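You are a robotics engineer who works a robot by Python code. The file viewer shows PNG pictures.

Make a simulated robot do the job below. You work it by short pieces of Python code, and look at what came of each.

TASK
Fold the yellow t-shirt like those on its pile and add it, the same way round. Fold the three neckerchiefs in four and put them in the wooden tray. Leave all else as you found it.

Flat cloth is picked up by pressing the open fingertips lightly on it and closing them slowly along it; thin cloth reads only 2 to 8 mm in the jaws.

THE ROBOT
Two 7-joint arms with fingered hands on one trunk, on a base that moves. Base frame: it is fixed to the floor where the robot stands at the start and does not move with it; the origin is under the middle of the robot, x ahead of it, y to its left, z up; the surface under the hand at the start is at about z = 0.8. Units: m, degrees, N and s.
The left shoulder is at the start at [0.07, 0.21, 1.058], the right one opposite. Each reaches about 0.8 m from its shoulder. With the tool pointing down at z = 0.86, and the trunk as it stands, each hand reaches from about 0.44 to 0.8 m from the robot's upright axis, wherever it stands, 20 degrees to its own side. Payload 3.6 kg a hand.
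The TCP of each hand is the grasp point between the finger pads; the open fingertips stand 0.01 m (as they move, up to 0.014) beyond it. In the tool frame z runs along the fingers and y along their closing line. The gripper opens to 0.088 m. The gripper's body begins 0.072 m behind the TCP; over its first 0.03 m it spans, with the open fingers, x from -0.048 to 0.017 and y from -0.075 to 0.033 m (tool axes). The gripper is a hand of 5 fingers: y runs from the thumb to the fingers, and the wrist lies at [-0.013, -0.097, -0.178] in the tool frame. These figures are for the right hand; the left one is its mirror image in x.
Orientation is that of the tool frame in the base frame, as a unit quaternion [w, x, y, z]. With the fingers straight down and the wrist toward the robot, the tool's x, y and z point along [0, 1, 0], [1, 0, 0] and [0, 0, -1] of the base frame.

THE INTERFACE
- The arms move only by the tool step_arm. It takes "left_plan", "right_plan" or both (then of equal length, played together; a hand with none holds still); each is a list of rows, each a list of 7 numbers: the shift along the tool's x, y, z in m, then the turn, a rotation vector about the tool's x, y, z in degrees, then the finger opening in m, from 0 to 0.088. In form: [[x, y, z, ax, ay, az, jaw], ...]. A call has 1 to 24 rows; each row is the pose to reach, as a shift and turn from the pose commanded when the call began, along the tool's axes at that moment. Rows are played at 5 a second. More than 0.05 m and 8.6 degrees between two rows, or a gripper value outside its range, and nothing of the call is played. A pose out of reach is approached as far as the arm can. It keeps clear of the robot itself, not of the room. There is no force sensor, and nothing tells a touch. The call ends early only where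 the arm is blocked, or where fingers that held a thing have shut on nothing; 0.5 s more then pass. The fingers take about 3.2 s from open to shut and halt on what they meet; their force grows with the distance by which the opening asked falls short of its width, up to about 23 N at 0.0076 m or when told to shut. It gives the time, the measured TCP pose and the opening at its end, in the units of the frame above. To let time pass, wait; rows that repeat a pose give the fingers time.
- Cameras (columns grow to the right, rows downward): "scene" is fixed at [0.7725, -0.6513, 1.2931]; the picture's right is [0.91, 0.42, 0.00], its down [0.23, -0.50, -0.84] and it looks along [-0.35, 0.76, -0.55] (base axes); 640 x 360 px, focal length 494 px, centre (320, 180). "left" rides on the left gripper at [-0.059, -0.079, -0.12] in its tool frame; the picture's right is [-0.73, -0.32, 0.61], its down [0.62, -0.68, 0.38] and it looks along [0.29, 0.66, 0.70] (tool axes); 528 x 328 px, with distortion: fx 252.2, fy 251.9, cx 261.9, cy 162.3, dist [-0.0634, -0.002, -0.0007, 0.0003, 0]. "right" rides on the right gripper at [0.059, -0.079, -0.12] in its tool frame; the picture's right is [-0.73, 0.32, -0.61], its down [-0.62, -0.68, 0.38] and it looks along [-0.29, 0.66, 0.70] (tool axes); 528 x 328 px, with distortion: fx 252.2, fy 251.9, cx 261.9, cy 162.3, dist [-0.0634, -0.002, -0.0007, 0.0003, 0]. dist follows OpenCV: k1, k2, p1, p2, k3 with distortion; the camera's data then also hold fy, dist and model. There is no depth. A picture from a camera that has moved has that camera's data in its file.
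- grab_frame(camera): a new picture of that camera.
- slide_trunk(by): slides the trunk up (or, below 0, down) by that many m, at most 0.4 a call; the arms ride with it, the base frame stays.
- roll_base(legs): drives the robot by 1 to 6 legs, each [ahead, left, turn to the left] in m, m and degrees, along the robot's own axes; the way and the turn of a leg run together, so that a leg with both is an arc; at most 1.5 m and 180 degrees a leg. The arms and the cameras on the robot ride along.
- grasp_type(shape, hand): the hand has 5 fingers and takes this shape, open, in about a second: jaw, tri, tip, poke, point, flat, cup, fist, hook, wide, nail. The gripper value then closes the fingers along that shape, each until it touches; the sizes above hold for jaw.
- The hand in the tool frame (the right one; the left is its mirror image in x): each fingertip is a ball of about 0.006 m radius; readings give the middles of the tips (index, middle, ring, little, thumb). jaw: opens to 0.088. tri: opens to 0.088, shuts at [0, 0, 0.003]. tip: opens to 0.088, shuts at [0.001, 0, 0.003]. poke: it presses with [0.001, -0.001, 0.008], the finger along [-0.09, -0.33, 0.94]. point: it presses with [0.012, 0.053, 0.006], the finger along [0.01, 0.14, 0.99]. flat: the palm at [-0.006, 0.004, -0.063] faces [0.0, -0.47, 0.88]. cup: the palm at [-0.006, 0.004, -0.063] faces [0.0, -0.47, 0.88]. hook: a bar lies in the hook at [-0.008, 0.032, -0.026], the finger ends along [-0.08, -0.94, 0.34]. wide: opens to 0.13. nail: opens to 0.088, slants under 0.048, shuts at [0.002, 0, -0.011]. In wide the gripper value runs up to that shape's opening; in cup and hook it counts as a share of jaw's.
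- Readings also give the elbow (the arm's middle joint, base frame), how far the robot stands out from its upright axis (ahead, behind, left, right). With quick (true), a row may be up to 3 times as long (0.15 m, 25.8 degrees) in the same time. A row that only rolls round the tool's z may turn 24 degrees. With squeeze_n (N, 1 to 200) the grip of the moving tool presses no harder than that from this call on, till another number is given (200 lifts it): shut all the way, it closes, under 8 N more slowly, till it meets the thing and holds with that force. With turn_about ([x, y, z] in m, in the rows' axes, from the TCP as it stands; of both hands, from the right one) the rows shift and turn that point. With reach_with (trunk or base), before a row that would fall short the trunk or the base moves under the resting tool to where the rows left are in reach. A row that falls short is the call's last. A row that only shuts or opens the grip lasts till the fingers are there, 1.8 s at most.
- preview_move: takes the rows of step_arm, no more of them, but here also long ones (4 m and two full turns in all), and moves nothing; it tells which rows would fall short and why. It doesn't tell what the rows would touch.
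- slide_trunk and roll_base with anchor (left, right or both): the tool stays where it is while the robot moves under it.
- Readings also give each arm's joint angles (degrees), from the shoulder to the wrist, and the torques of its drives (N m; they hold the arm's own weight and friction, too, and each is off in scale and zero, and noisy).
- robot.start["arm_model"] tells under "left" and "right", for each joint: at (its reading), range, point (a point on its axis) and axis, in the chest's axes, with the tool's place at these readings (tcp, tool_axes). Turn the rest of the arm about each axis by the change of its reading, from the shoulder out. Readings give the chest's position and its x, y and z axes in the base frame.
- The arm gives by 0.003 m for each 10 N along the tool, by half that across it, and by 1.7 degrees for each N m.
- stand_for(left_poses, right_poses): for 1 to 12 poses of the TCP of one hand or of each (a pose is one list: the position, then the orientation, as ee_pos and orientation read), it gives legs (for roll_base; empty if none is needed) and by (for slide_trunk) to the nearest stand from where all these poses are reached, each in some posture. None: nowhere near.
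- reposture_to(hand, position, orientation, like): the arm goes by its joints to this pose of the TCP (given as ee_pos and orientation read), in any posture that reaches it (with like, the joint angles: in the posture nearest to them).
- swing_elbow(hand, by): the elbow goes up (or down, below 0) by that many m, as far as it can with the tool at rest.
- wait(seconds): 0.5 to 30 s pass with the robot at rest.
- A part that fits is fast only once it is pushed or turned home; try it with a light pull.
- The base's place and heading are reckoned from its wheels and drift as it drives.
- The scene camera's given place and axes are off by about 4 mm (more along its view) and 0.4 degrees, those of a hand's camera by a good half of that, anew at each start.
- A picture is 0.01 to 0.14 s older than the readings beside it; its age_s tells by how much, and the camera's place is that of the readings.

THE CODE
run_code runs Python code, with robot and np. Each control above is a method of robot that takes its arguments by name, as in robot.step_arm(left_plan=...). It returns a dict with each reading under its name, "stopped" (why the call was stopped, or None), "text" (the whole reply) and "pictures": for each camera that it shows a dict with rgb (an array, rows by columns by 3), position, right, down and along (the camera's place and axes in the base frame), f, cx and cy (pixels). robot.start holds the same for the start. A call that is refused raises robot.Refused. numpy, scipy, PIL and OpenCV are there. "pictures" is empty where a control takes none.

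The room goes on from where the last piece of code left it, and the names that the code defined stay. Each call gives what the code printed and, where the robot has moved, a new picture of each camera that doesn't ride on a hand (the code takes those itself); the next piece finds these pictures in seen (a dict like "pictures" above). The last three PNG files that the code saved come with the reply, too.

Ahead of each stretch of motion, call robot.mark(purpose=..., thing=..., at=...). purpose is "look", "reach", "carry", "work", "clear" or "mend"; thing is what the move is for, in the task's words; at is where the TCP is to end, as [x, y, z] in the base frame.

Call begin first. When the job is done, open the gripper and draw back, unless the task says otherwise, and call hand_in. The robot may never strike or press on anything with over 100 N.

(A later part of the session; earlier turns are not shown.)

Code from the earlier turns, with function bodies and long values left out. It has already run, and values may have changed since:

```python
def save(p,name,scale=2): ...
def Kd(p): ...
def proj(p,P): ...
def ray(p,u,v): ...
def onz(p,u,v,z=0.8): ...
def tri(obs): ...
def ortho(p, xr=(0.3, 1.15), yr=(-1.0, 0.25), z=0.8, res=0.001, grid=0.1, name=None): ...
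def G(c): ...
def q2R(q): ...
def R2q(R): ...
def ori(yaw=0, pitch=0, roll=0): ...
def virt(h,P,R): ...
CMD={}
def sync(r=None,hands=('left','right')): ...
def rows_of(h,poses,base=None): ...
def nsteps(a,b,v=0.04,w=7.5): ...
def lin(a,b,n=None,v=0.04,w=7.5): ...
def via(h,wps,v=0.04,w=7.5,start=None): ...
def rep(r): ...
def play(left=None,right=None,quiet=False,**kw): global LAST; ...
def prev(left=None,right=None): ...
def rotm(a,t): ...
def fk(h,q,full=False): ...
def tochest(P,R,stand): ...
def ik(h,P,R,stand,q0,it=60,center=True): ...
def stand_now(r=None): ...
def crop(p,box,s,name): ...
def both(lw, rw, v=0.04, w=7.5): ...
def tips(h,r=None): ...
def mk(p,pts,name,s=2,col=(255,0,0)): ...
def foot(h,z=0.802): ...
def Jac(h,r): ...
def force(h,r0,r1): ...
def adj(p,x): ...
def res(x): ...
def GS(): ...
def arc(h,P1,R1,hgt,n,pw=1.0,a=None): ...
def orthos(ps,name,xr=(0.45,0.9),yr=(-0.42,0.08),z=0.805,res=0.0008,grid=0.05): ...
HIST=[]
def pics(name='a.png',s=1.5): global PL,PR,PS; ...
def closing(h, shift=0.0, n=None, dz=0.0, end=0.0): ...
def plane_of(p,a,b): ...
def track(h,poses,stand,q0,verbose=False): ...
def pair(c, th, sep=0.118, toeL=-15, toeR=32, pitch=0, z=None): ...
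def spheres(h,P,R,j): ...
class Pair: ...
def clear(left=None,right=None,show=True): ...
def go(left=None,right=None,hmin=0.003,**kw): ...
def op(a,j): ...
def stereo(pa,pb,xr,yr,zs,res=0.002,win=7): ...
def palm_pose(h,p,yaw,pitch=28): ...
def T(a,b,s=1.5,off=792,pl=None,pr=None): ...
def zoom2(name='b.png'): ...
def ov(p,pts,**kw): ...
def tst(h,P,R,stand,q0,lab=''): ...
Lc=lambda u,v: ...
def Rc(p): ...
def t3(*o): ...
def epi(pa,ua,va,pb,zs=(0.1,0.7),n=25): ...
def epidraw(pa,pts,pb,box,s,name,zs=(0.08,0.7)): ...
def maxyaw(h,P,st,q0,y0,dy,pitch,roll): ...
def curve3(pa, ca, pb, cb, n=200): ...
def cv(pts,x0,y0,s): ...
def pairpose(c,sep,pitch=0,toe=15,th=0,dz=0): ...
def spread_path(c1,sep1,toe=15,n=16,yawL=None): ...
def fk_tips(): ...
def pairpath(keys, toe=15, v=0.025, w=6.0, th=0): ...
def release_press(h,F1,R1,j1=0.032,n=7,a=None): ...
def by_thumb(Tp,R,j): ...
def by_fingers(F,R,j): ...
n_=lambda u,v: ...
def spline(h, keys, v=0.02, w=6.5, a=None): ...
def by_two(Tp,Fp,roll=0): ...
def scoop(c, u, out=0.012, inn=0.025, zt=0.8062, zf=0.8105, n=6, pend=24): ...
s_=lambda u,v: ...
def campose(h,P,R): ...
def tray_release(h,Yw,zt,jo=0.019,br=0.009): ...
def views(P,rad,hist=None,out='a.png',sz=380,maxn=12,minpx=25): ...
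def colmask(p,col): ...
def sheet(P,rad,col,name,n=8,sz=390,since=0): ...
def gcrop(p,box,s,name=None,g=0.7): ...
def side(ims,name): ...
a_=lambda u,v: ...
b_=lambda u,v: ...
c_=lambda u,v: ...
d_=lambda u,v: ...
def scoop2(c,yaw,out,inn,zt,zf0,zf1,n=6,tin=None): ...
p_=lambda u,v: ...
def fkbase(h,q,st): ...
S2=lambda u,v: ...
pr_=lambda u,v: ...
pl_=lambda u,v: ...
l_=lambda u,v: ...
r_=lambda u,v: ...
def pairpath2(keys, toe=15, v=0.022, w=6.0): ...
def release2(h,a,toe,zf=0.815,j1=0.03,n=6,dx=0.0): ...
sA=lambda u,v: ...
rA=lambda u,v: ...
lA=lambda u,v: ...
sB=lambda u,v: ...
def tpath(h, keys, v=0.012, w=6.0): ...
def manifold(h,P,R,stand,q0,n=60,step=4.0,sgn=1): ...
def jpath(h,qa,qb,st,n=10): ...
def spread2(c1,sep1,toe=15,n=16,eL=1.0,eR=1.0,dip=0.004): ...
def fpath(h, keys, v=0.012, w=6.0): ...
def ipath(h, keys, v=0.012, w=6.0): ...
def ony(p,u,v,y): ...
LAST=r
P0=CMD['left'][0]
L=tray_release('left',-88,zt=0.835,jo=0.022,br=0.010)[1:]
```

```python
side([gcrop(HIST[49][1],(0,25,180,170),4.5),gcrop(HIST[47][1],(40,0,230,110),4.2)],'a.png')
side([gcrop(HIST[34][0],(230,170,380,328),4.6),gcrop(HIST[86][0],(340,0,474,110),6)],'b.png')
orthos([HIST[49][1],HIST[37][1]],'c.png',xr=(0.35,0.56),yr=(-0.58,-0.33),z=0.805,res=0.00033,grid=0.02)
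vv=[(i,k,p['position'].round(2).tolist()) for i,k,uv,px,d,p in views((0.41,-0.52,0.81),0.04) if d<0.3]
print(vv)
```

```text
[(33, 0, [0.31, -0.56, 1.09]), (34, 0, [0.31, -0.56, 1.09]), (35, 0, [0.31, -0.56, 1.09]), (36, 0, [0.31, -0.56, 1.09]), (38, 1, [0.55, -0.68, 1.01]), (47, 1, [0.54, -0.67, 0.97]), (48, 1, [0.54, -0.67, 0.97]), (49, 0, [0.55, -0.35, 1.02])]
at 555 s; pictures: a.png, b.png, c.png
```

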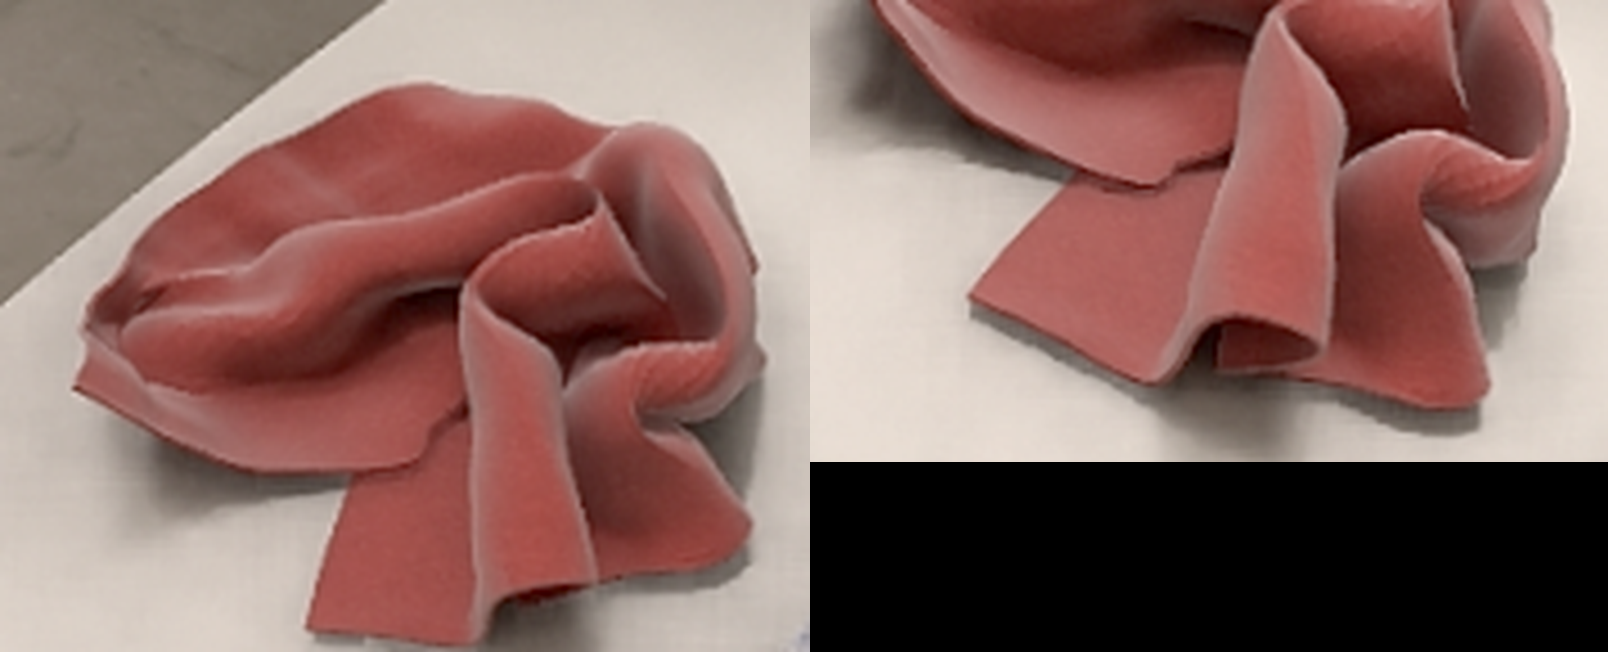

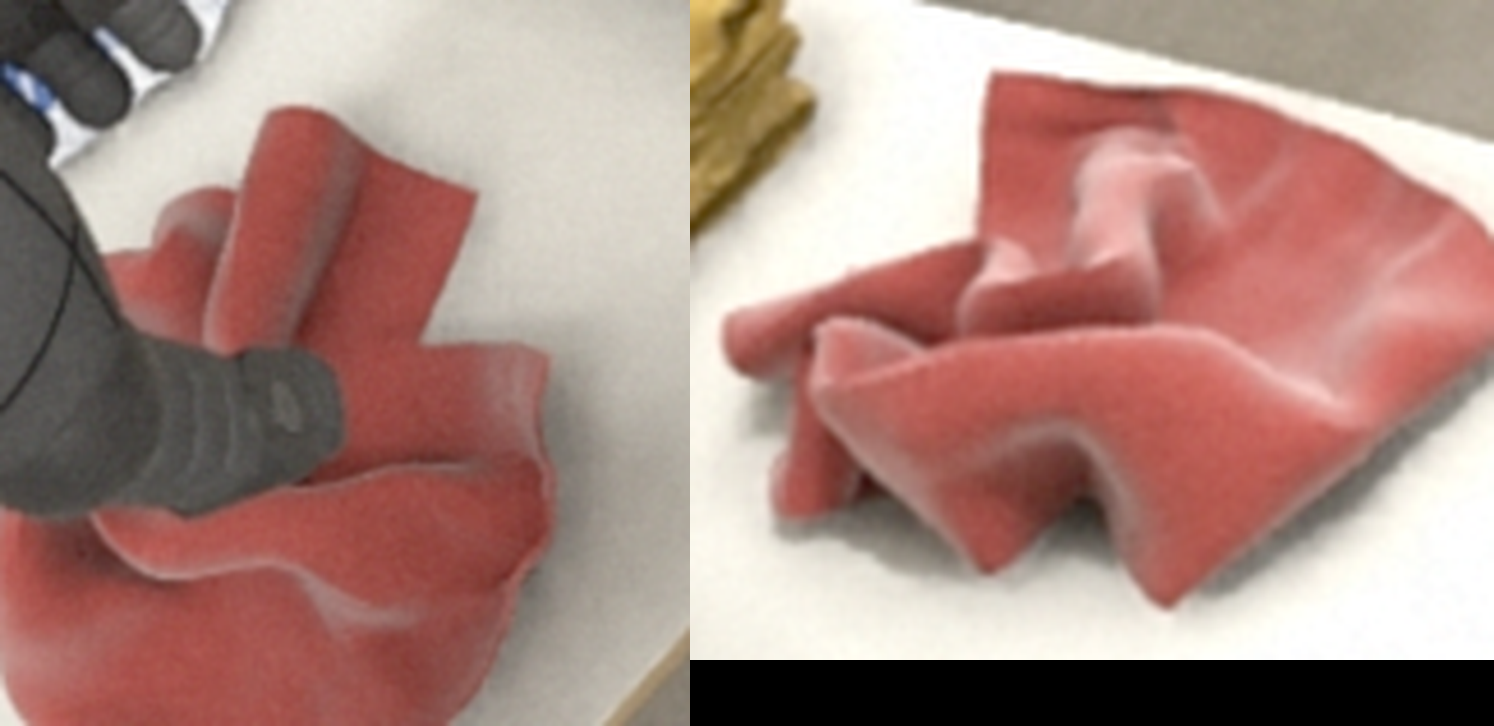

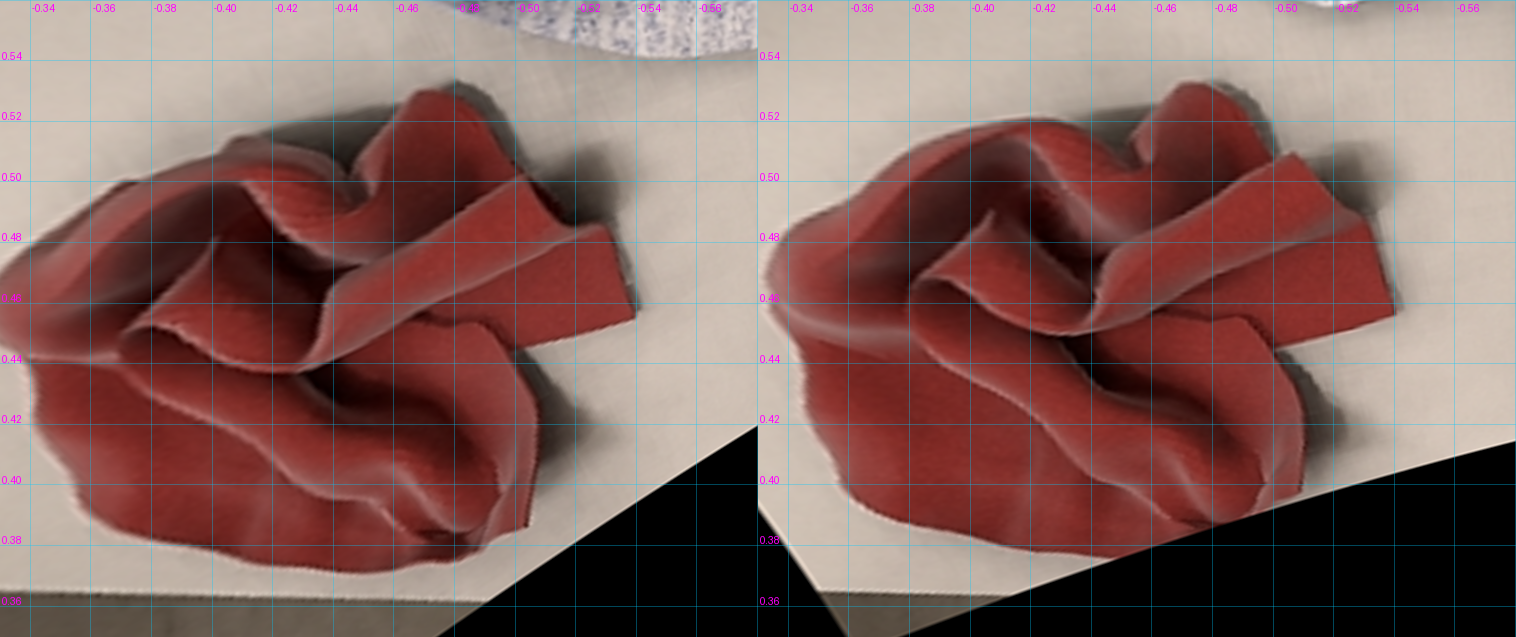

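```python
A,B_,C_=HIST[49][1],HIST[34][0],HIST[86][0]
a=cv([(73,388),(160,432),(260,472),(400,466)],0,25,4.5); ab=cv([(73,388),(85,350),(80,325),(100,285),(125,265),(150,230),(220,170)],0,25,4.5)
b=cv([(550,355),(500,343),(420,345),(370,350)],230,170,4.6); bb=cv([(550,355),(542,420),(555,500),(548,550),(510,610),(480,690)],230,170,4.6)
c=cv([(u-690,v) for u,v in[(993,72),(983,150),(978,238)]],340,0,6); cb=cv([(u-690,v) for u,v in[(993,72),(1080,80),(1180,88),(1260,105),(1360,148),(1450,205)]],340,0,6)
print('C2',t3((A,*a[0]),(B_,*b[0])),t3((A,*a[0]),(C_,*c[0])),t3((B_,*b[0]),(C_,*c[0])))
for o in curve3(A,a,B_,b): print('A',o)
for o in curve3(A,a[:3],C_,c): print('A2',o)
for o in curve3(B_,bb,C_,cb): print('B',o)
for o in curve3(B_,bb,A,ab): print('B2',o)
print([p['position'].round(2) for p in(A,B_,C_)])
```

```text
C2 (array([ 0.401 , -0.5234,  0.8307]), 0.0026) (array([ 0.3989, -0.5199,  0.8315]), 0.0029) (array([ 0.3969, -0.5242,  0.8315]), 0.0027)
A (array([ 0.404 , -0.5231,  0.8344]), 0.0, 39)
A (array([ 0.4153, -0.5171,  0.8217]), 0.0, 76)
A (array([ 0.4291, -0.5077,  0.8066]), 0.0, 109)
A (array([ 0.4492, -0.4891,  0.7993]), 0.0017, 199)
A2 (array([ 0.4002, -0.5191,  0.8283]), 0.0, 30)
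A2 (array([ 0.4127, -0.5138,  0.8167]), 0.0, 114)
A2 (array([ 0.4274, -0.5057,  0.8039]), 0.0005, 199)
B (array([ 0.3969, -0.5242,  0.8315]), 0.0027, 0)
B (array([ 0.3926, -0.514 ,  0.8298]), 0.0, 13)
B (array([ 0.3829, -0.5018,  0.8213]), 0.0, 43)
B (array([ 0.3785, -0.4923,  0.8183]), 0.0, 59)
B (array([ 0.3765, -0.4771,  0.8185]), 0.0, 78)
B (array([ 0.372 , -0.4585,  0.8136]), 0.0001, 114)
B2 (array([ 0.401 , -0.5234,  0.8307]), 0.0026, 0)
B2 (array([ 0.3954, -0.5125,  0.8214]), 0.0, 7)
B2 (array([ 0.3862, -0.4992,  0.8096]), 0.0, 24)
B2 (array([ 0.3805, -0.4903,  0.8105]), 0.0, 69)
B2 (array([ 0.3783, -0.4751,  0.8116]), 0.0, 118)
B2 (array([ 0.3736, -0.4561,  0.8072]), 0.0001, 163)
[array([ 0.54, -0.67,  1.06]), array([ 0.31, -0.56,  1.09]), array([ 0.63, -0.14,  1.12])]
at 555 s; pictures: none, as the robot has not moved
```

```python
st=(-0.095,-0.33,0,1.157)
qR=LAST['right_joint angles']
for Tp,o_,j in[((0.345,-0.505,0.87),(15,20,0),0.04),((0.355,-0.495,0.81),(15,38,0),0.04),((0.40,-0.482,0.809),(15,38,0),0.0)]:
    P,R,_=by_thumb(Tp,ori(*o_),j); qR=tst('right',P,R,st,qR)
    M=manifold('right',P,R,st,qR,n=12,step=8,sgn=1); M2=manifold('right',P,R,st,qR,n=12,step=8,sgn=-1); print('   q6 along manifold',M2[::-2,5].round(),M[::2,5].round(),'q1',M2[-1,0].round(),M[-1,0].round())
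for P,o_ in[((0.41,-0.42,0.95),(10,15,-8)),((0.44,-0.36,1.15),(0,8,-18))]:
    qR=tst('right',P,ori(*o_),st,[100,34,-112,106,63,-52,61])
qL=LAST['left_joint angles']
for P,o_ in[((0.40,-0.29,0.97),(-25,-10,-35)),((0.40,-0.27,0.98),(-15,-10,-45))]:
    qL=tst('left',P,ori(*o_),st,qL); cp=campose('left',P,ori(*o_)); print(cp['position'].round(2),proj(cp,[[0.38,-0.487,0.815],[0.44,-0.36,1.0],[0.44,-0.36,1.15]]).round())
```

```text
right [ 0.368 -0.499  0.882] [ 47.  65. -75. 134.   7. -56.  73.] e0.000 a0.0 m10
   q6 along manifold [-63. -61. -59. -58. -57. -56.] [-56. -55. -55. -54. -54. -54.] q1 4.0 100.0
 right [ 0.373 -0.49   0.829] [ 10.  55. -52. 123. -36. -41.  85.] e0.000 a0.0 m21
   q6 along manifold [-28. -29. -31. -33. -36. -40.] [-41. -45. -48. -51. -55. -58.] q1 -14.0 62.0
 right [ 0.403 -0.481  0.815] [  8.  47. -45. 116. -31. -35.  75.] e0.000 a0.0 m28
   q6 along manifold [-27. -27. -27. -29. -31. -34.] [-35. -39. -43. -46. -49. -53.] q1 -10.0 55.0
 right [ 0.41 -0.42  0.95] [  99.   38. -113.  126.   31.  -76.   92.] e0.000 a0.0 m5
 right [ 0.44 -0.36  1.15] [ 139.   10. -120.   97.   88.  -74.   76.] e0.000 a0.0 m7
 left [ 0.4  -0.29  0.97] [ 126.   26. -147.  104.   -7.   15.  172.] e0.000 a0.0 m0
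[ 0.36 -0.25  1.11] [[   379.    168.]
 [   303.     84.]
 [-10000. -10000.]]
 left [ 0.4  -0.27  0.98] [ 125.   35. -147.  110.    3.    9.  168.] e0.000 a0.1 m0
[ 0.36 -0.21  1.12] [[   380.    203.]
 [   343.    104.]
 [-10000. -10000.]]
at 555 s; pictures: none, as the robot has not moved
```

```python
robot.mark(purpose='reach',thing='red neckerchief',at=[0.40,-0.482,0.815])
r=robot.slide_trunk(by=0.074); LAST=r; sync()
r=robot.roll_base(legs=[[-0.255,0.366,0.6]]); LAST=r; sync(); rep(r)
CMD['left']=(CMD['left'][0],CMD['left'][1],0.0227)
pics('a.png')
```

```text
left [ 0.4846 -0.4009  0.9623] err [0. 0. 0.] ang 0.0 jaw 0.0227 elbow [0.279, -0.066, 1.149] q [88.8, 16.5, -95.8, 65.7, -50.5, 48.8, 125.2]
right [ 0.3425 -0.59    1.0236] err [0. 0. 0.] ang 0.0 jaw 0.0522 elbow [-0.002, -0.85, 1.159] q [116.2, 90.0, -113.5, 128.7, 88.9, -46.8, 57.6]
t 560.3 stopped None base [-0.097, -0.3355, -0.6] chest [-0.0921, -0.3338, 1.1579]
at 560 s; pictures: scene, a.png
```

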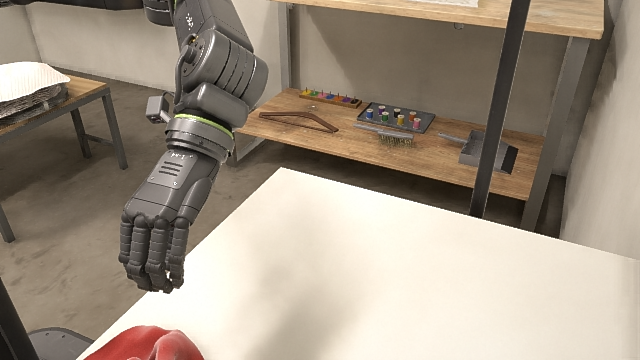

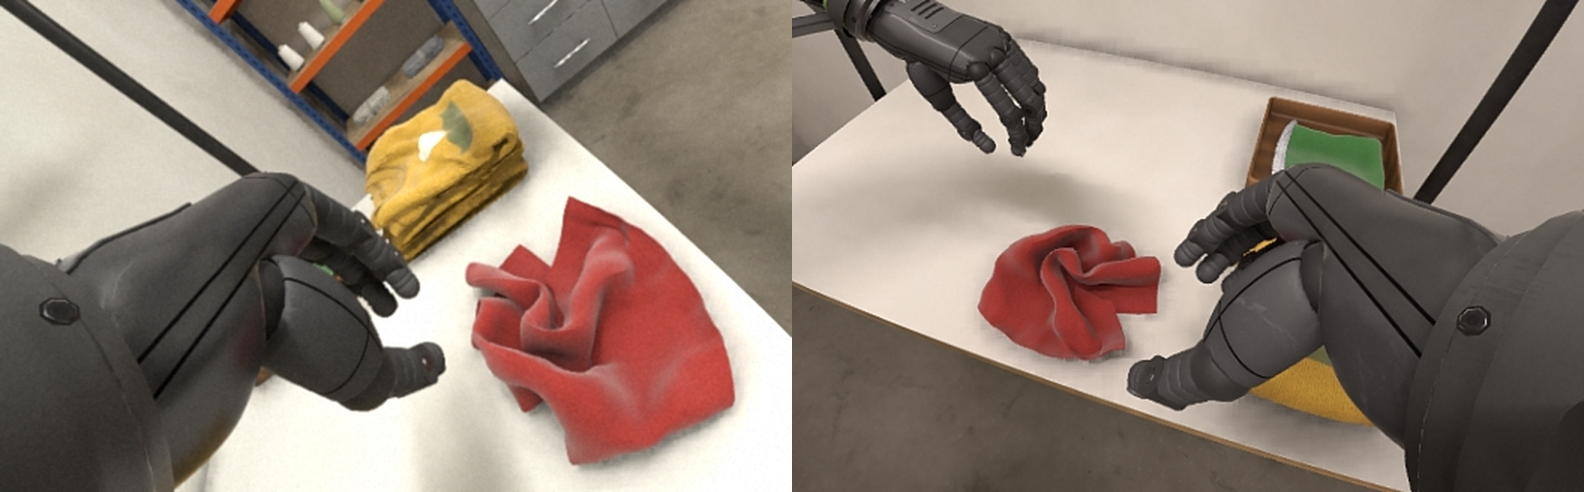

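```python
side([gcrop(PL,(350,115,510,270),5),gcrop(PR,(120,170,260,260),6)],'b.png')
print('C2',T((570,196),(1126,349)),'C1',T((521,244),(1157,313)))
orthos([PL,PR],'c.png',xr=(0.34,0.55),yr=(-0.58,-0.33),z=0.812,res=0.00033,grid=0.02)
```

```text
C2 (array([ 0.3932, -0.5333,  0.8273]), 0.002) C1 (array([ 0.4487, -0.5462,  0.802 ]), 0.002)
at 560 s; pictures: b.png, c.png
```

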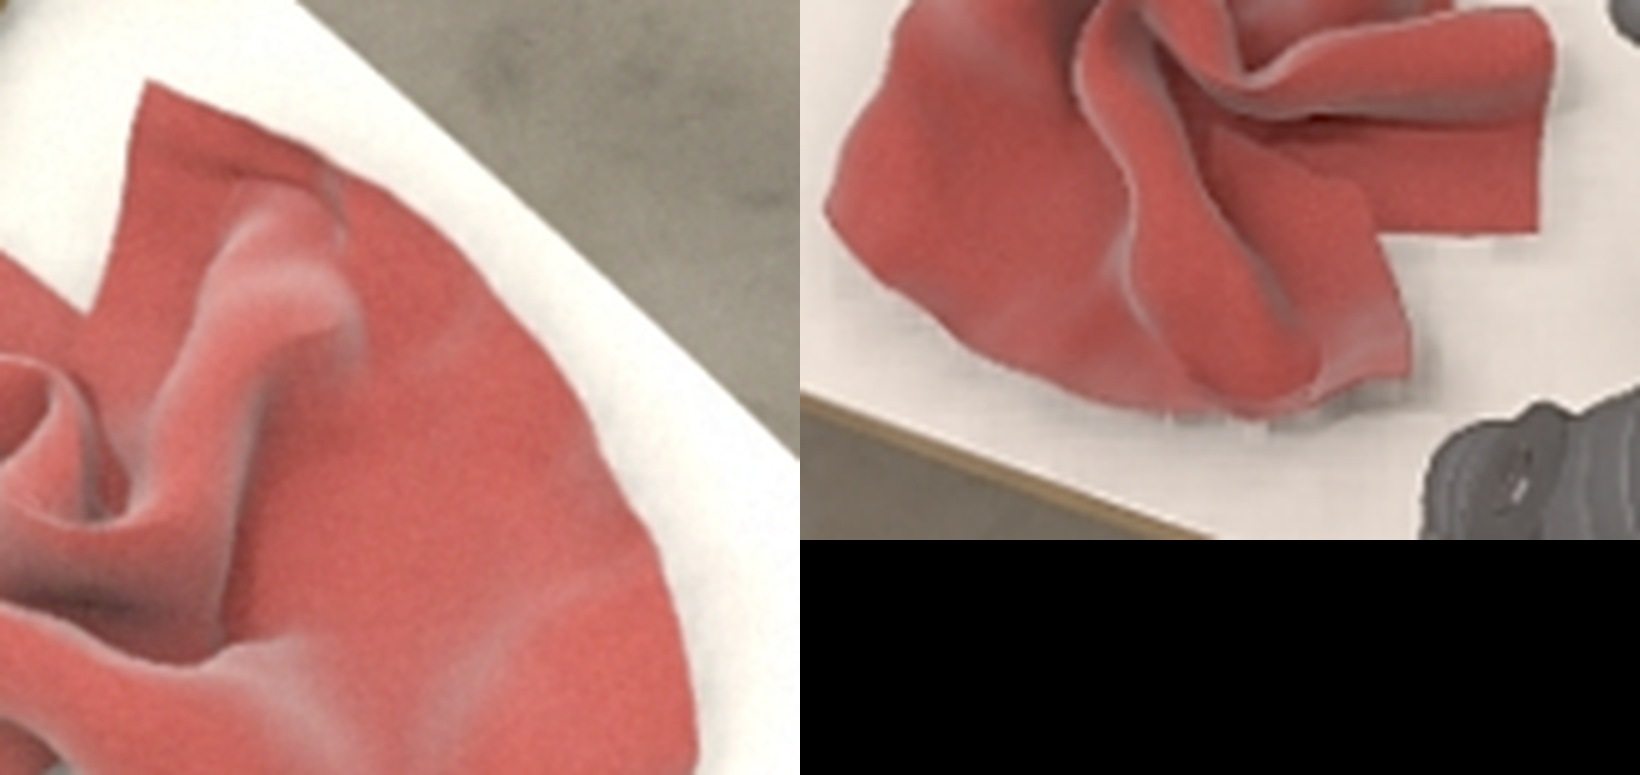

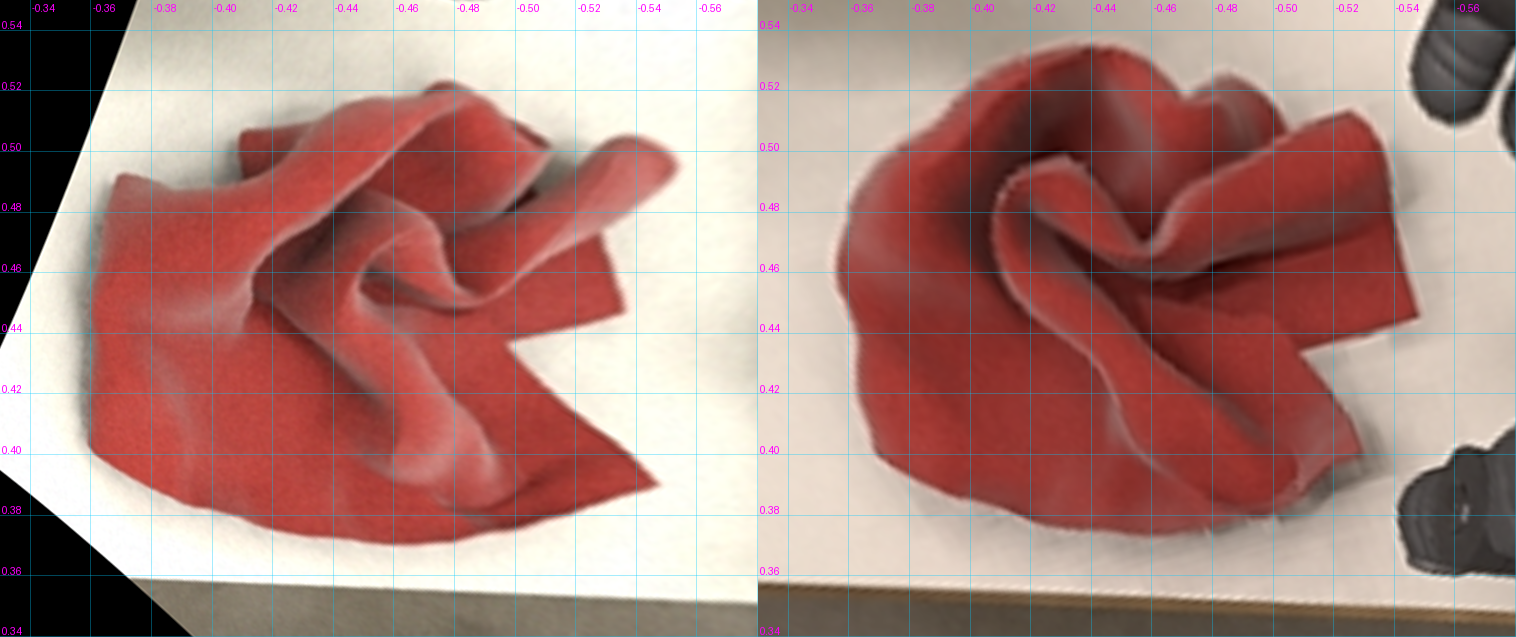

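```python
Rr=tpath('right',[((0.328,-0.55,0.93),(3,12,20),0.046),((0.335,-0.50,0.845),(9,32,4),0.042),((0.345,-0.487,0.812),(10,38,0),0.040)],v=0.02,w=5)
print(len(Rr)); clear(None,Rr); prev(None,Rr)
g=by_thumb((0.395,-0.478,0.809),ori(10,36),0.0)
ex=lin(Rr[-1],g,n=2)+lin(g,(np.array([0.42,-0.45,0.95]),ori(5,12,-8),0),n=6)+lin((np.array([0.42,-0.45,0.95]),ori(5,12,-8),0),(np.array([0.44,-0.38,1.14]),ori(0,8,-18),0),n=6)
clear(None,ex[:2])
print(robot.preview_move(right_plan=rows_of('right',Rr[1::2]+ex))['text'].split('\n')[0])
```

```text
15
clear: hands 0.118 (row 9) poles 0.334 (row 0) wall 0.424
every row is in reach
right fingertips at the last pose, as now bent (base frame): [[0.39, -0.474, 0.847], [0.392, -0.488, 0.847], [0.392, -0.502, 0.85], [0.39, -0.515, 0.859], [0.342, -0.488, 0.809]]
clear: hands 0.127 (row 1) poles 0.334 (row 0) wall 0.424
every row is in reach
at 560 s; pictures: scene
```

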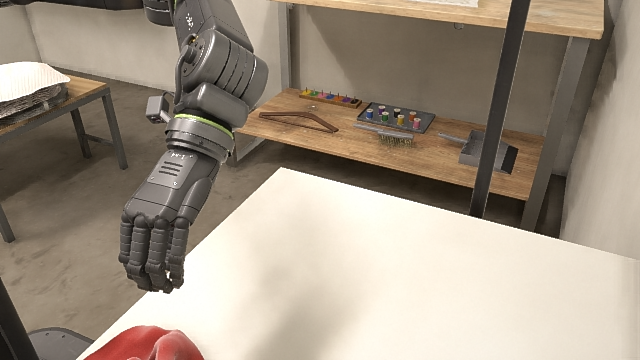

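```python
r=go(None,Rr)
pics('a.png'); print(tips('right').round(3))
side([gcrop(PR,(150,130,340,310),4.4),gcrop(PL,(350,115,528,270),4.4)],'b.png')
```

```text
clear: hands 0.118 (row 9) poles 0.334 (row 0) wall 0.424
left [ 0.4844 -0.4003  0.9626] err [-0.2  0.6  0.3] ang 0.1 jaw 0.0227 elbow [0.279, -0.066, 1.149] q [88.9, 16.6, -95.8, 65.8, -50.6, 48.7, 125.3]
right [ 0.3637 -0.4836  0.8309] err [-0.   0.1  0.2] ang 0.2 jaw 0.0403 elbow [0.137, -0.781, 1.052] q [61.0, 55.0, -113.9, 126.4, -37.4, -70.6, 110.8]
t 563.8 stopped None base [-0.097, -0.3354, -0.6] chest [-0.0921, -0.333, 1.1578]
[[ 0.386 -0.474  0.844]
 [ 0.389 -0.488  0.845]
 [ 0.387 -0.503  0.847]
 [ 0.385 -0.515  0.856]
 [ 0.345 -0.487  0.812]]
at 564 s; pictures: scene, a.png, b.png
```

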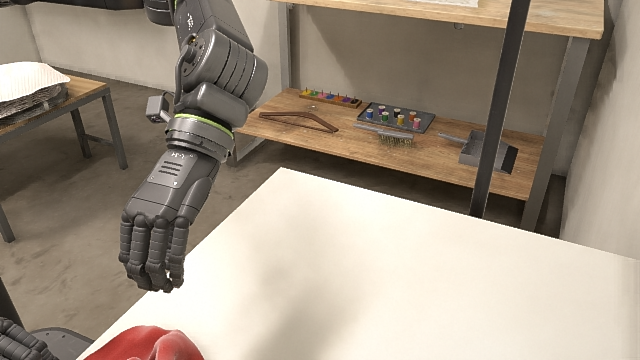

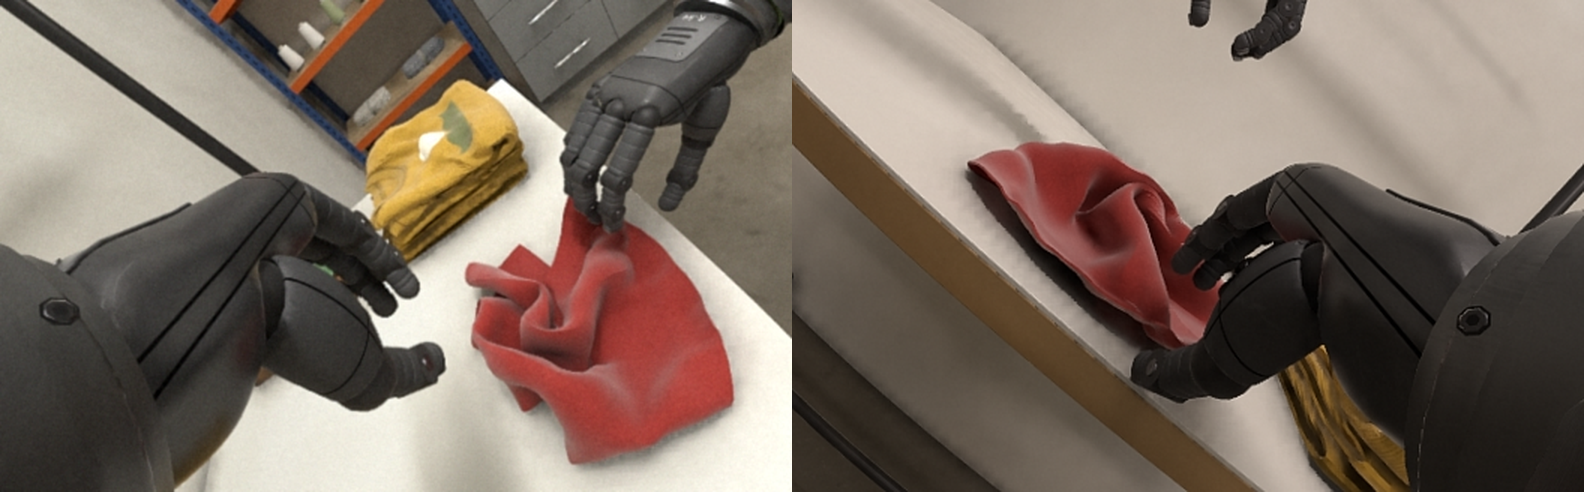

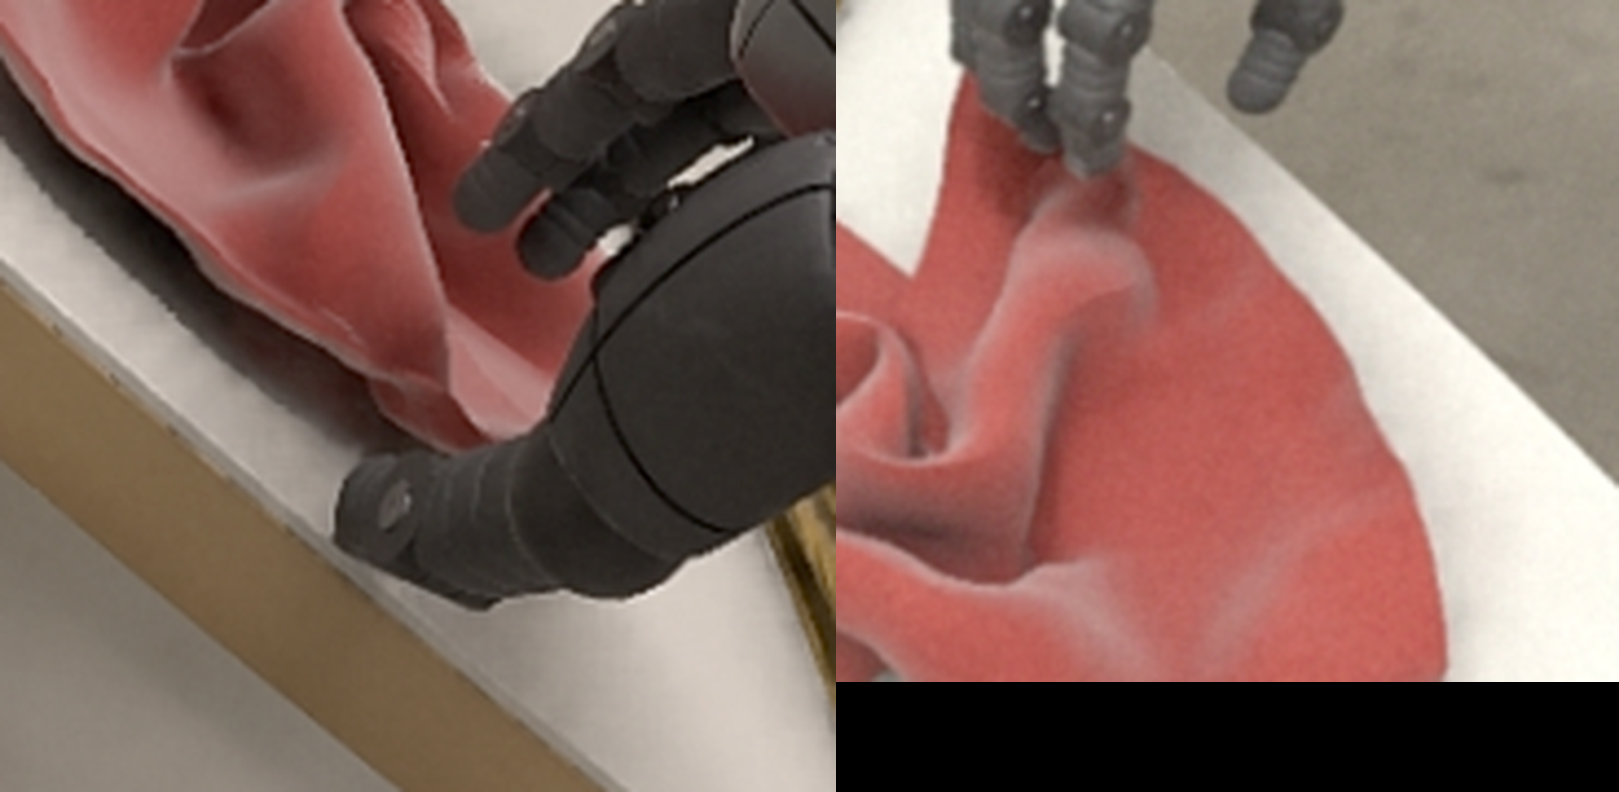

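```python
ca=cv([(60,135),(190,245),(215,283),(290,335),(365,378),(380,412),(440,450)],150,130,4.4)
cb=cv([(u-836,v) for u,v in[(1050,115),(1130,145),(1180,168),(1240,225),(1285,280),(1340,350),(1400,465),(1430,570)]],350,115,4.4)
for o in curve3(PR,ca,PL,cb): print(o)
pl0,pr0=HIST[-2][0],HIST[-2][1]
cb2=cv([(u-800,v) for u,v in[(1410,377),(1360,380),(1310,405),(1270,415),(1180,412),(1100,403),(1030,378),(960,345),(890,290)]],120,170,6)
for o in curve3(PR,ca,pr0,cb2): print('RR',o)
cr=cv([(370,70),(405,165),(430,255),(445,330),(447,390)],150,130,4.4); cr2=cv([(u-800,v) for u,v in[(1170,100),(1200,190),(1240,260),(1290,315),(1320,350),(1310,385)]],120,170,6)
for o in curve3(PR,cr,pr0,cr2): print('ridge',o)
```

```text
(array([ 0.3758, -0.4211,  0.8132]), 0.0, 139)
(array([ 0.3729, -0.4456,  0.8147]), 0.0001, 100)
(array([ 0.3719, -0.452 ,  0.8132]), 0.0001, 91)
(array([ 0.3715, -0.4651,  0.8148]), 0.0001, 71)
(array([ 0.3726, -0.4777,  0.8169]), 0.0, 50)
(array([ 0.373 , -0.483 ,  0.8142]), 0.0, 43)
(array([ 0.3768, -0.4949,  0.8142]), 0.0002, 22)
RR (array([ 0.3773, -0.4209,  0.8125]), 0.0001, 175)
RR (array([ 0.3735, -0.4457,  0.8145]), 0.0, 146)
RR (array([ 0.3738, -0.4522,  0.8124]), 0.0001, 136)
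RR (array([ 0.3734, -0.4653,  0.8141]), 0.0001, 120)
RR (array([ 0.3749, -0.4781,  0.8159]), 0.0, 104)
RR (array([ 0.3775, -0.484 ,  0.8123]), 0.0, 95)
RR (array([ 0.3803, -0.4958,  0.8127]), 0.0, 81)
ridge (array([ 0.4436, -0.45  ,  0.8379]), 0.0025, 0)
ridge (array([ 0.4279, -0.465 ,  0.8326]), 0.0, 32)
ridge (array([ 0.4156, -0.4786,  0.8259]), 0.0001, 69)
ridge (array([ 0.4096, -0.4891,  0.8189]), 0.0001, 99)
ridge (array([ 0.4066, -0.4965,  0.8115]), 0.0, 123)
at 564 s; pictures: none, as the robot has not moved
```

```python
Rr=tpath('right',[((0.360,-0.481,0.8085),(11,38,0),0.038),((0.376,-0.480,0.8078),(12,38,0),0.031),((0.389,-0.483,0.808),(13,36,0),0.020),((0.394,-0.486,0.809),(14,34,0),0.011)],v=0.006)
r=go(None,Rr)
pics('a.png'); print(tips('right').round(3))
side([gcrop(PR,(150,130,340,310),4.4),gcrop(PL,(350,115,528,270),4.4)],'b.png')
```

```text
clear: hands 0.121 (row 6) poles 0.334 (row 0) wall 0.424
left [ 0.4845 -0.4003  0.9625] err [-0.1  0.6  0.2] ang 0.0 jaw 0.0227 elbow [0.279, -0.066, 1.149] q [88.9, 16.6, -95.9, 65.8, -50.6, 48.7, 125.3]
right [ 0.4025 -0.4836  0.8186] err [0.5 0.4 0.4] ang 0.4 jaw 0.0084 elbow [0.148, -0.777, 1.061] q [64.5, 54.0, -111.9, 119.0, -31.3, -58.1, 110.8]
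t 566.7 stopped None base [-0.097, -0.3354, -0.6] chest [-0.0919, -0.3329, 1.1578]
[[ 0.407 -0.478  0.82 ]
 [ 0.412 -0.49   0.822]
 [ 0.414 -0.505  0.822]
 [ 0.413 -0.518  0.831]
 [ 0.403 -0.483  0.823]]
at 567 s; pictures: scene, a.png, b.png
```

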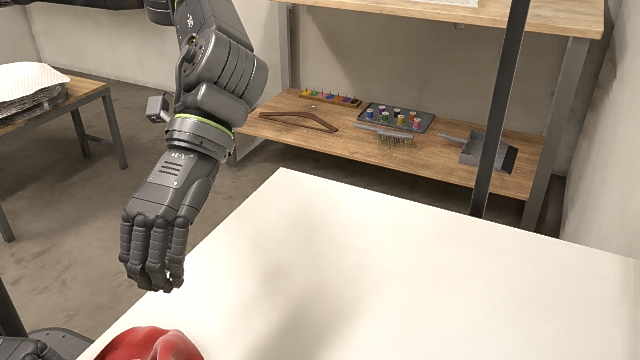

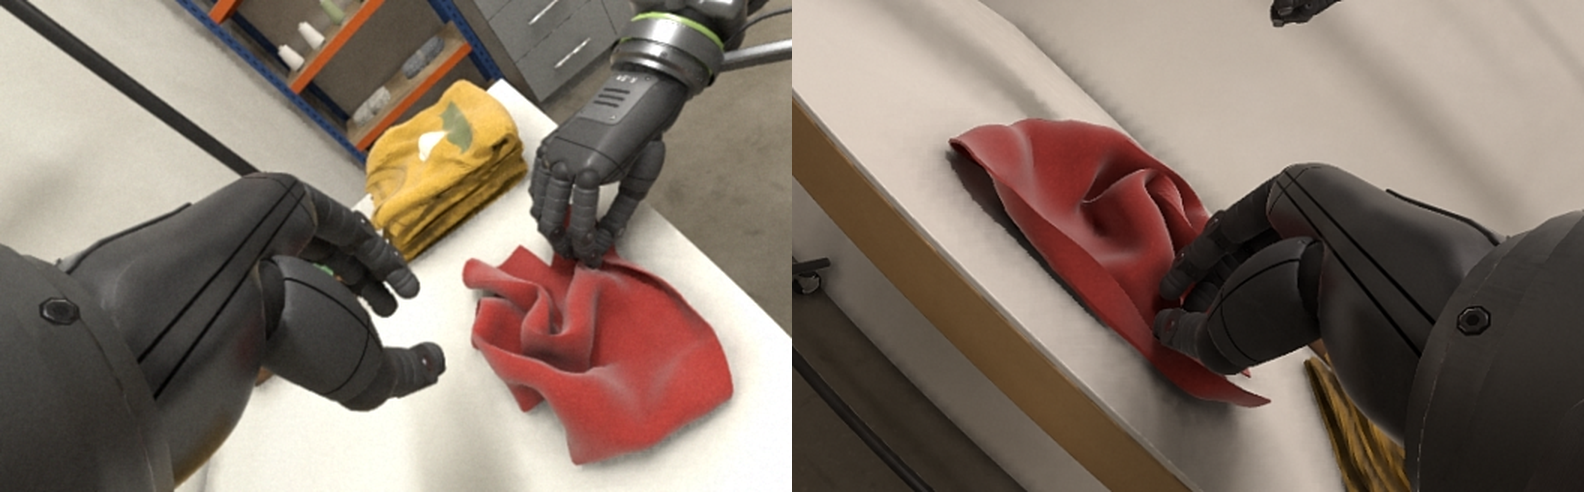

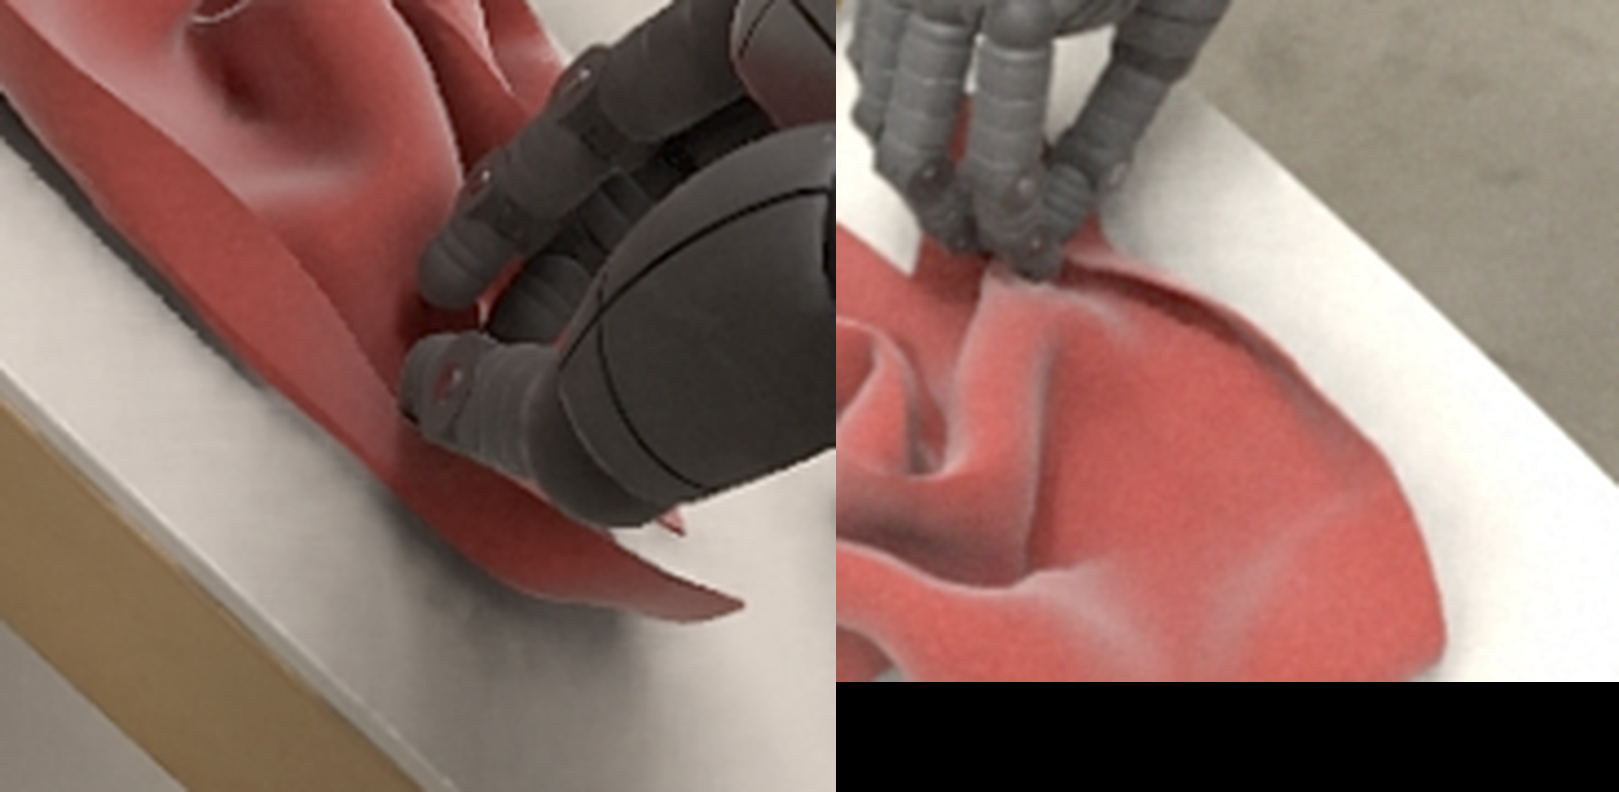

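```python
robot.mark(purpose='mend',thing='red neckerchief',at=[0.385,-0.487,0.83])
Rr=tpath('right',[((0.384,-0.489,0.816),(14,32,0),0.022),((0.366,-0.494,0.817),(14,28,0),0.036)],v=0.007)
r=go(None,Rr)
pics('a.png'); print(tips('right').round(3))
side([gcrop(PR,(150,130,360,320),4.2),gcrop(PL,(340,115,518,270),4.2)],'b.png')
```

```text
clear: hands 0.119 (row 5) poles 0.334 (row 0) wall 0.424
left [ 0.4845 -0.4003  0.9626] err [-0.1  0.6  0.3] ang 0.1 jaw 0.0227 elbow [0.279, -0.066, 1.149] q [88.9, 16.6, -95.8, 65.8, -50.6, 48.7, 125.3]
right [ 0.3855 -0.4891  0.831 ] err [-0.1  0.  -0.2] ang 0.4 jaw 0.0343 elbow [0.144, -0.787, 1.081] q [69.9, 56.8, -114.0, 125.0, -20.5, -57.9, 104.6]
t 568.8 stopped None base [-0.097, -0.3354, -0.6] chest [-0.0919, -0.333, 1.1574]
[[ 0.407 -0.479  0.838]
 [ 0.409 -0.493  0.84 ]
 [ 0.412 -0.506  0.841]
 [ 0.411 -0.52   0.852]
 [ 0.366 -0.494  0.817]]
at 569 s; pictures: scene, a.png, b.png
```

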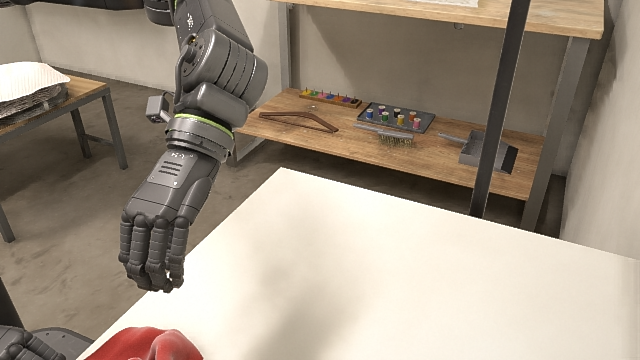

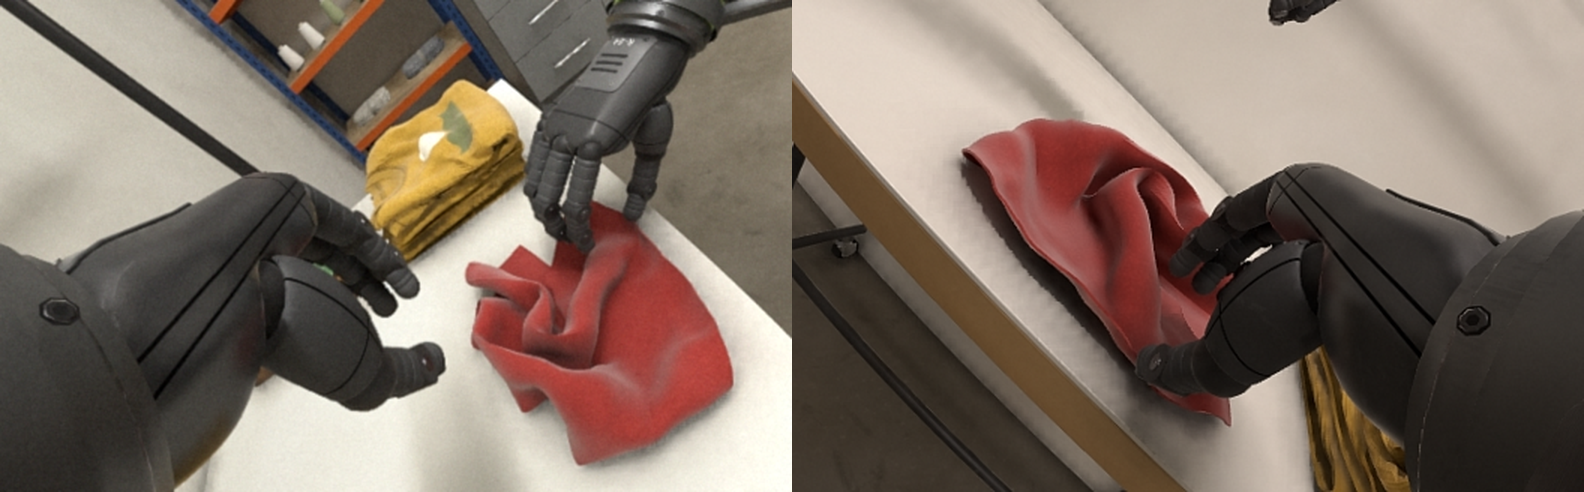

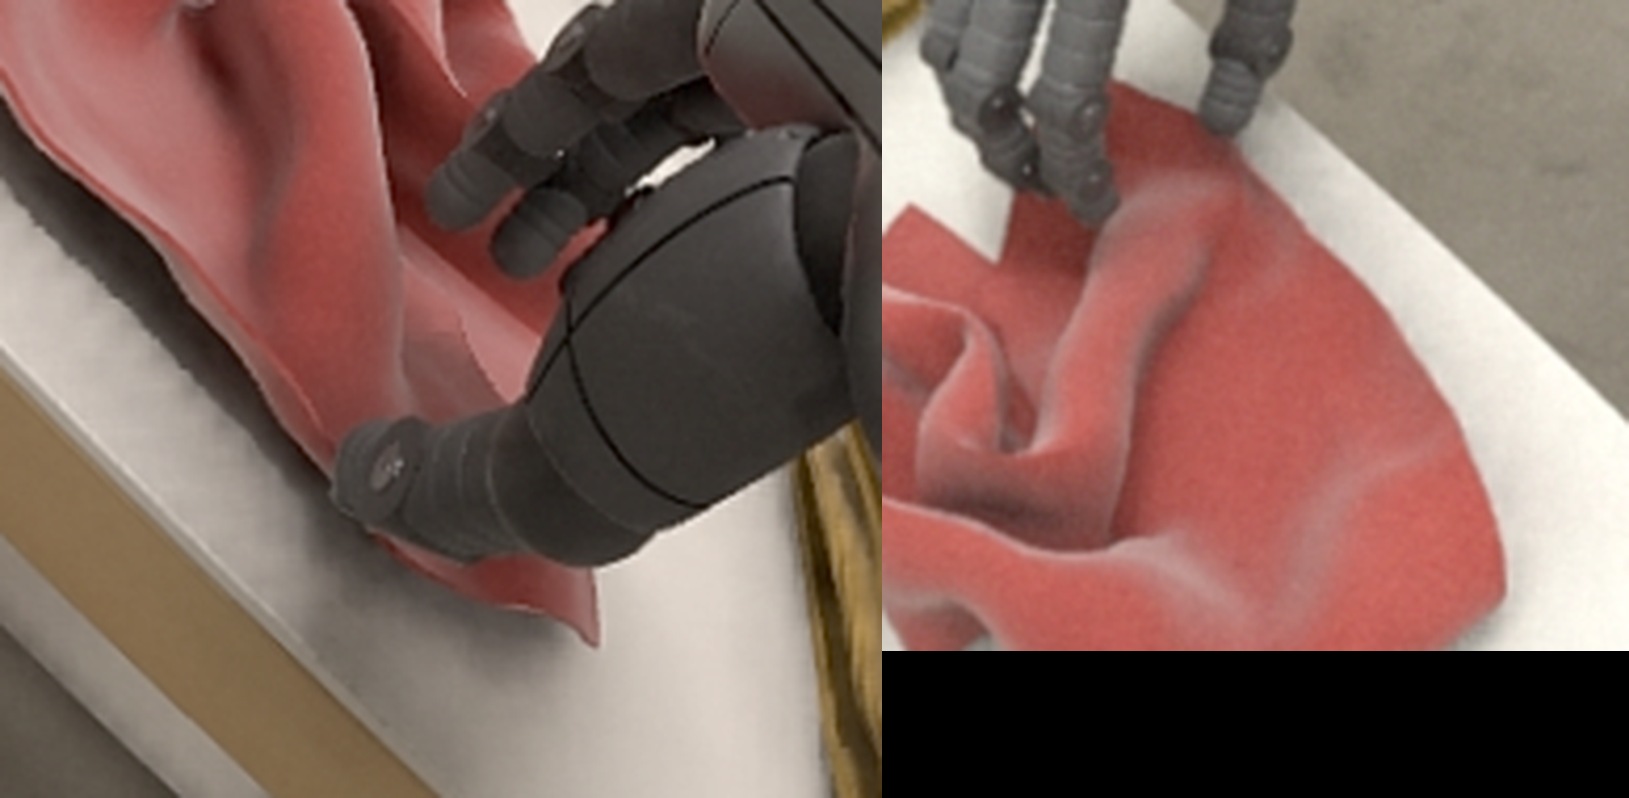

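```python
u=np.array([np.cos(np.radians(14)),np.sin(np.radians(14))]); c=np.array([0.354,-0.501])  # point on the table edge
Pp=lambda s,z:[*(c+u*s),z]
keys=[(-0.008,0.812,0.050,0.836),(-0.017,0.797,0.048,0.822),(-0.018,0.784,0.047,0.8085),(-0.018,0.784,0.040,0.8078),(-0.018,0.784,0.007,0.8078)]
K=np.array(keys); Rr=[]; prevk=None
for a,b,n in zip(K[:-1],K[1:],(3,3,2,8)):
    if not Rr: Rr+=lin(CMD['right'],by_two(Pp(*a[:2]),Pp(*a[2:])),n=2)
    for t in np.arange(1,n+1)/n:
        k=a+(b-a)*t; Rr.append(by_two(Pp(*k[:2]),Pp(*k[2:])))
print([(round(x[2],3),round(float(np.degrees(np.arcsin(x[1].apply([0,1,0])[2]))))) for x in Rr])
r=go(None,Rr)
pics('a.png'); print(tips('right').round(3))
side([gcrop(PR,(150,130,360,320),4.2),gcrop(PL,(350,100,528,255),4.2)],'b.png')
```

```text
[(np.float64(0.043), 25), (np.float64(0.05), 22), (np.float64(0.053), 22), (np.float64(0.055), 21), (np.float64(0.057), 21), (np.float64(0.057), 21), (np.float64(0.057), 21), (np.float64(0.057), 21), (np.float64(0.054), 21), (np.float64(0.05), 22), (np.float64(0.046), 24), (np.float64(0.043), 26), (np.float64(0.039), 28), (np.float64(0.035), 30), (np.float64(0.032), 32), (np.float64(0.028), 36), (np.float64(0.025), 39), (np.float64(0.022), 44)]
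clear: hands 0.122 (row 0) poles 0.334 (row 0) wall 0.424
left [ 0.4845 -0.4004  0.9626] err [-0.1  0.5  0.3] ang 0.0 jaw 0.0227 elbow [0.279, -0.066, 1.149] q [88.9, 16.5, -95.8, 65.8, -50.6, 48.7, 125.3]
right [ 0.347  -0.5034  0.7978] err [ 0.5 -0.5 -0.5] ang 0.3 jaw 0.0241 elbow [0.112, -0.79, 1.038] q [53.7, 58.0, -115.3, 119.5, -56.4, -66.4, 121.7]
t 573.8 stopped None base [-0.097, -0.3354, -0.6] chest [-0.0922, -0.3331, 1.1576]
[[ 0.358 -0.495  0.808]
 [ 0.362 -0.509  0.808]
 [ 0.365 -0.523  0.81 ]
 [ 0.363 -0.536  0.818]
 [ 0.336 -0.506  0.784]]
at 574 s; pictures: scene, a.png, b.png
```

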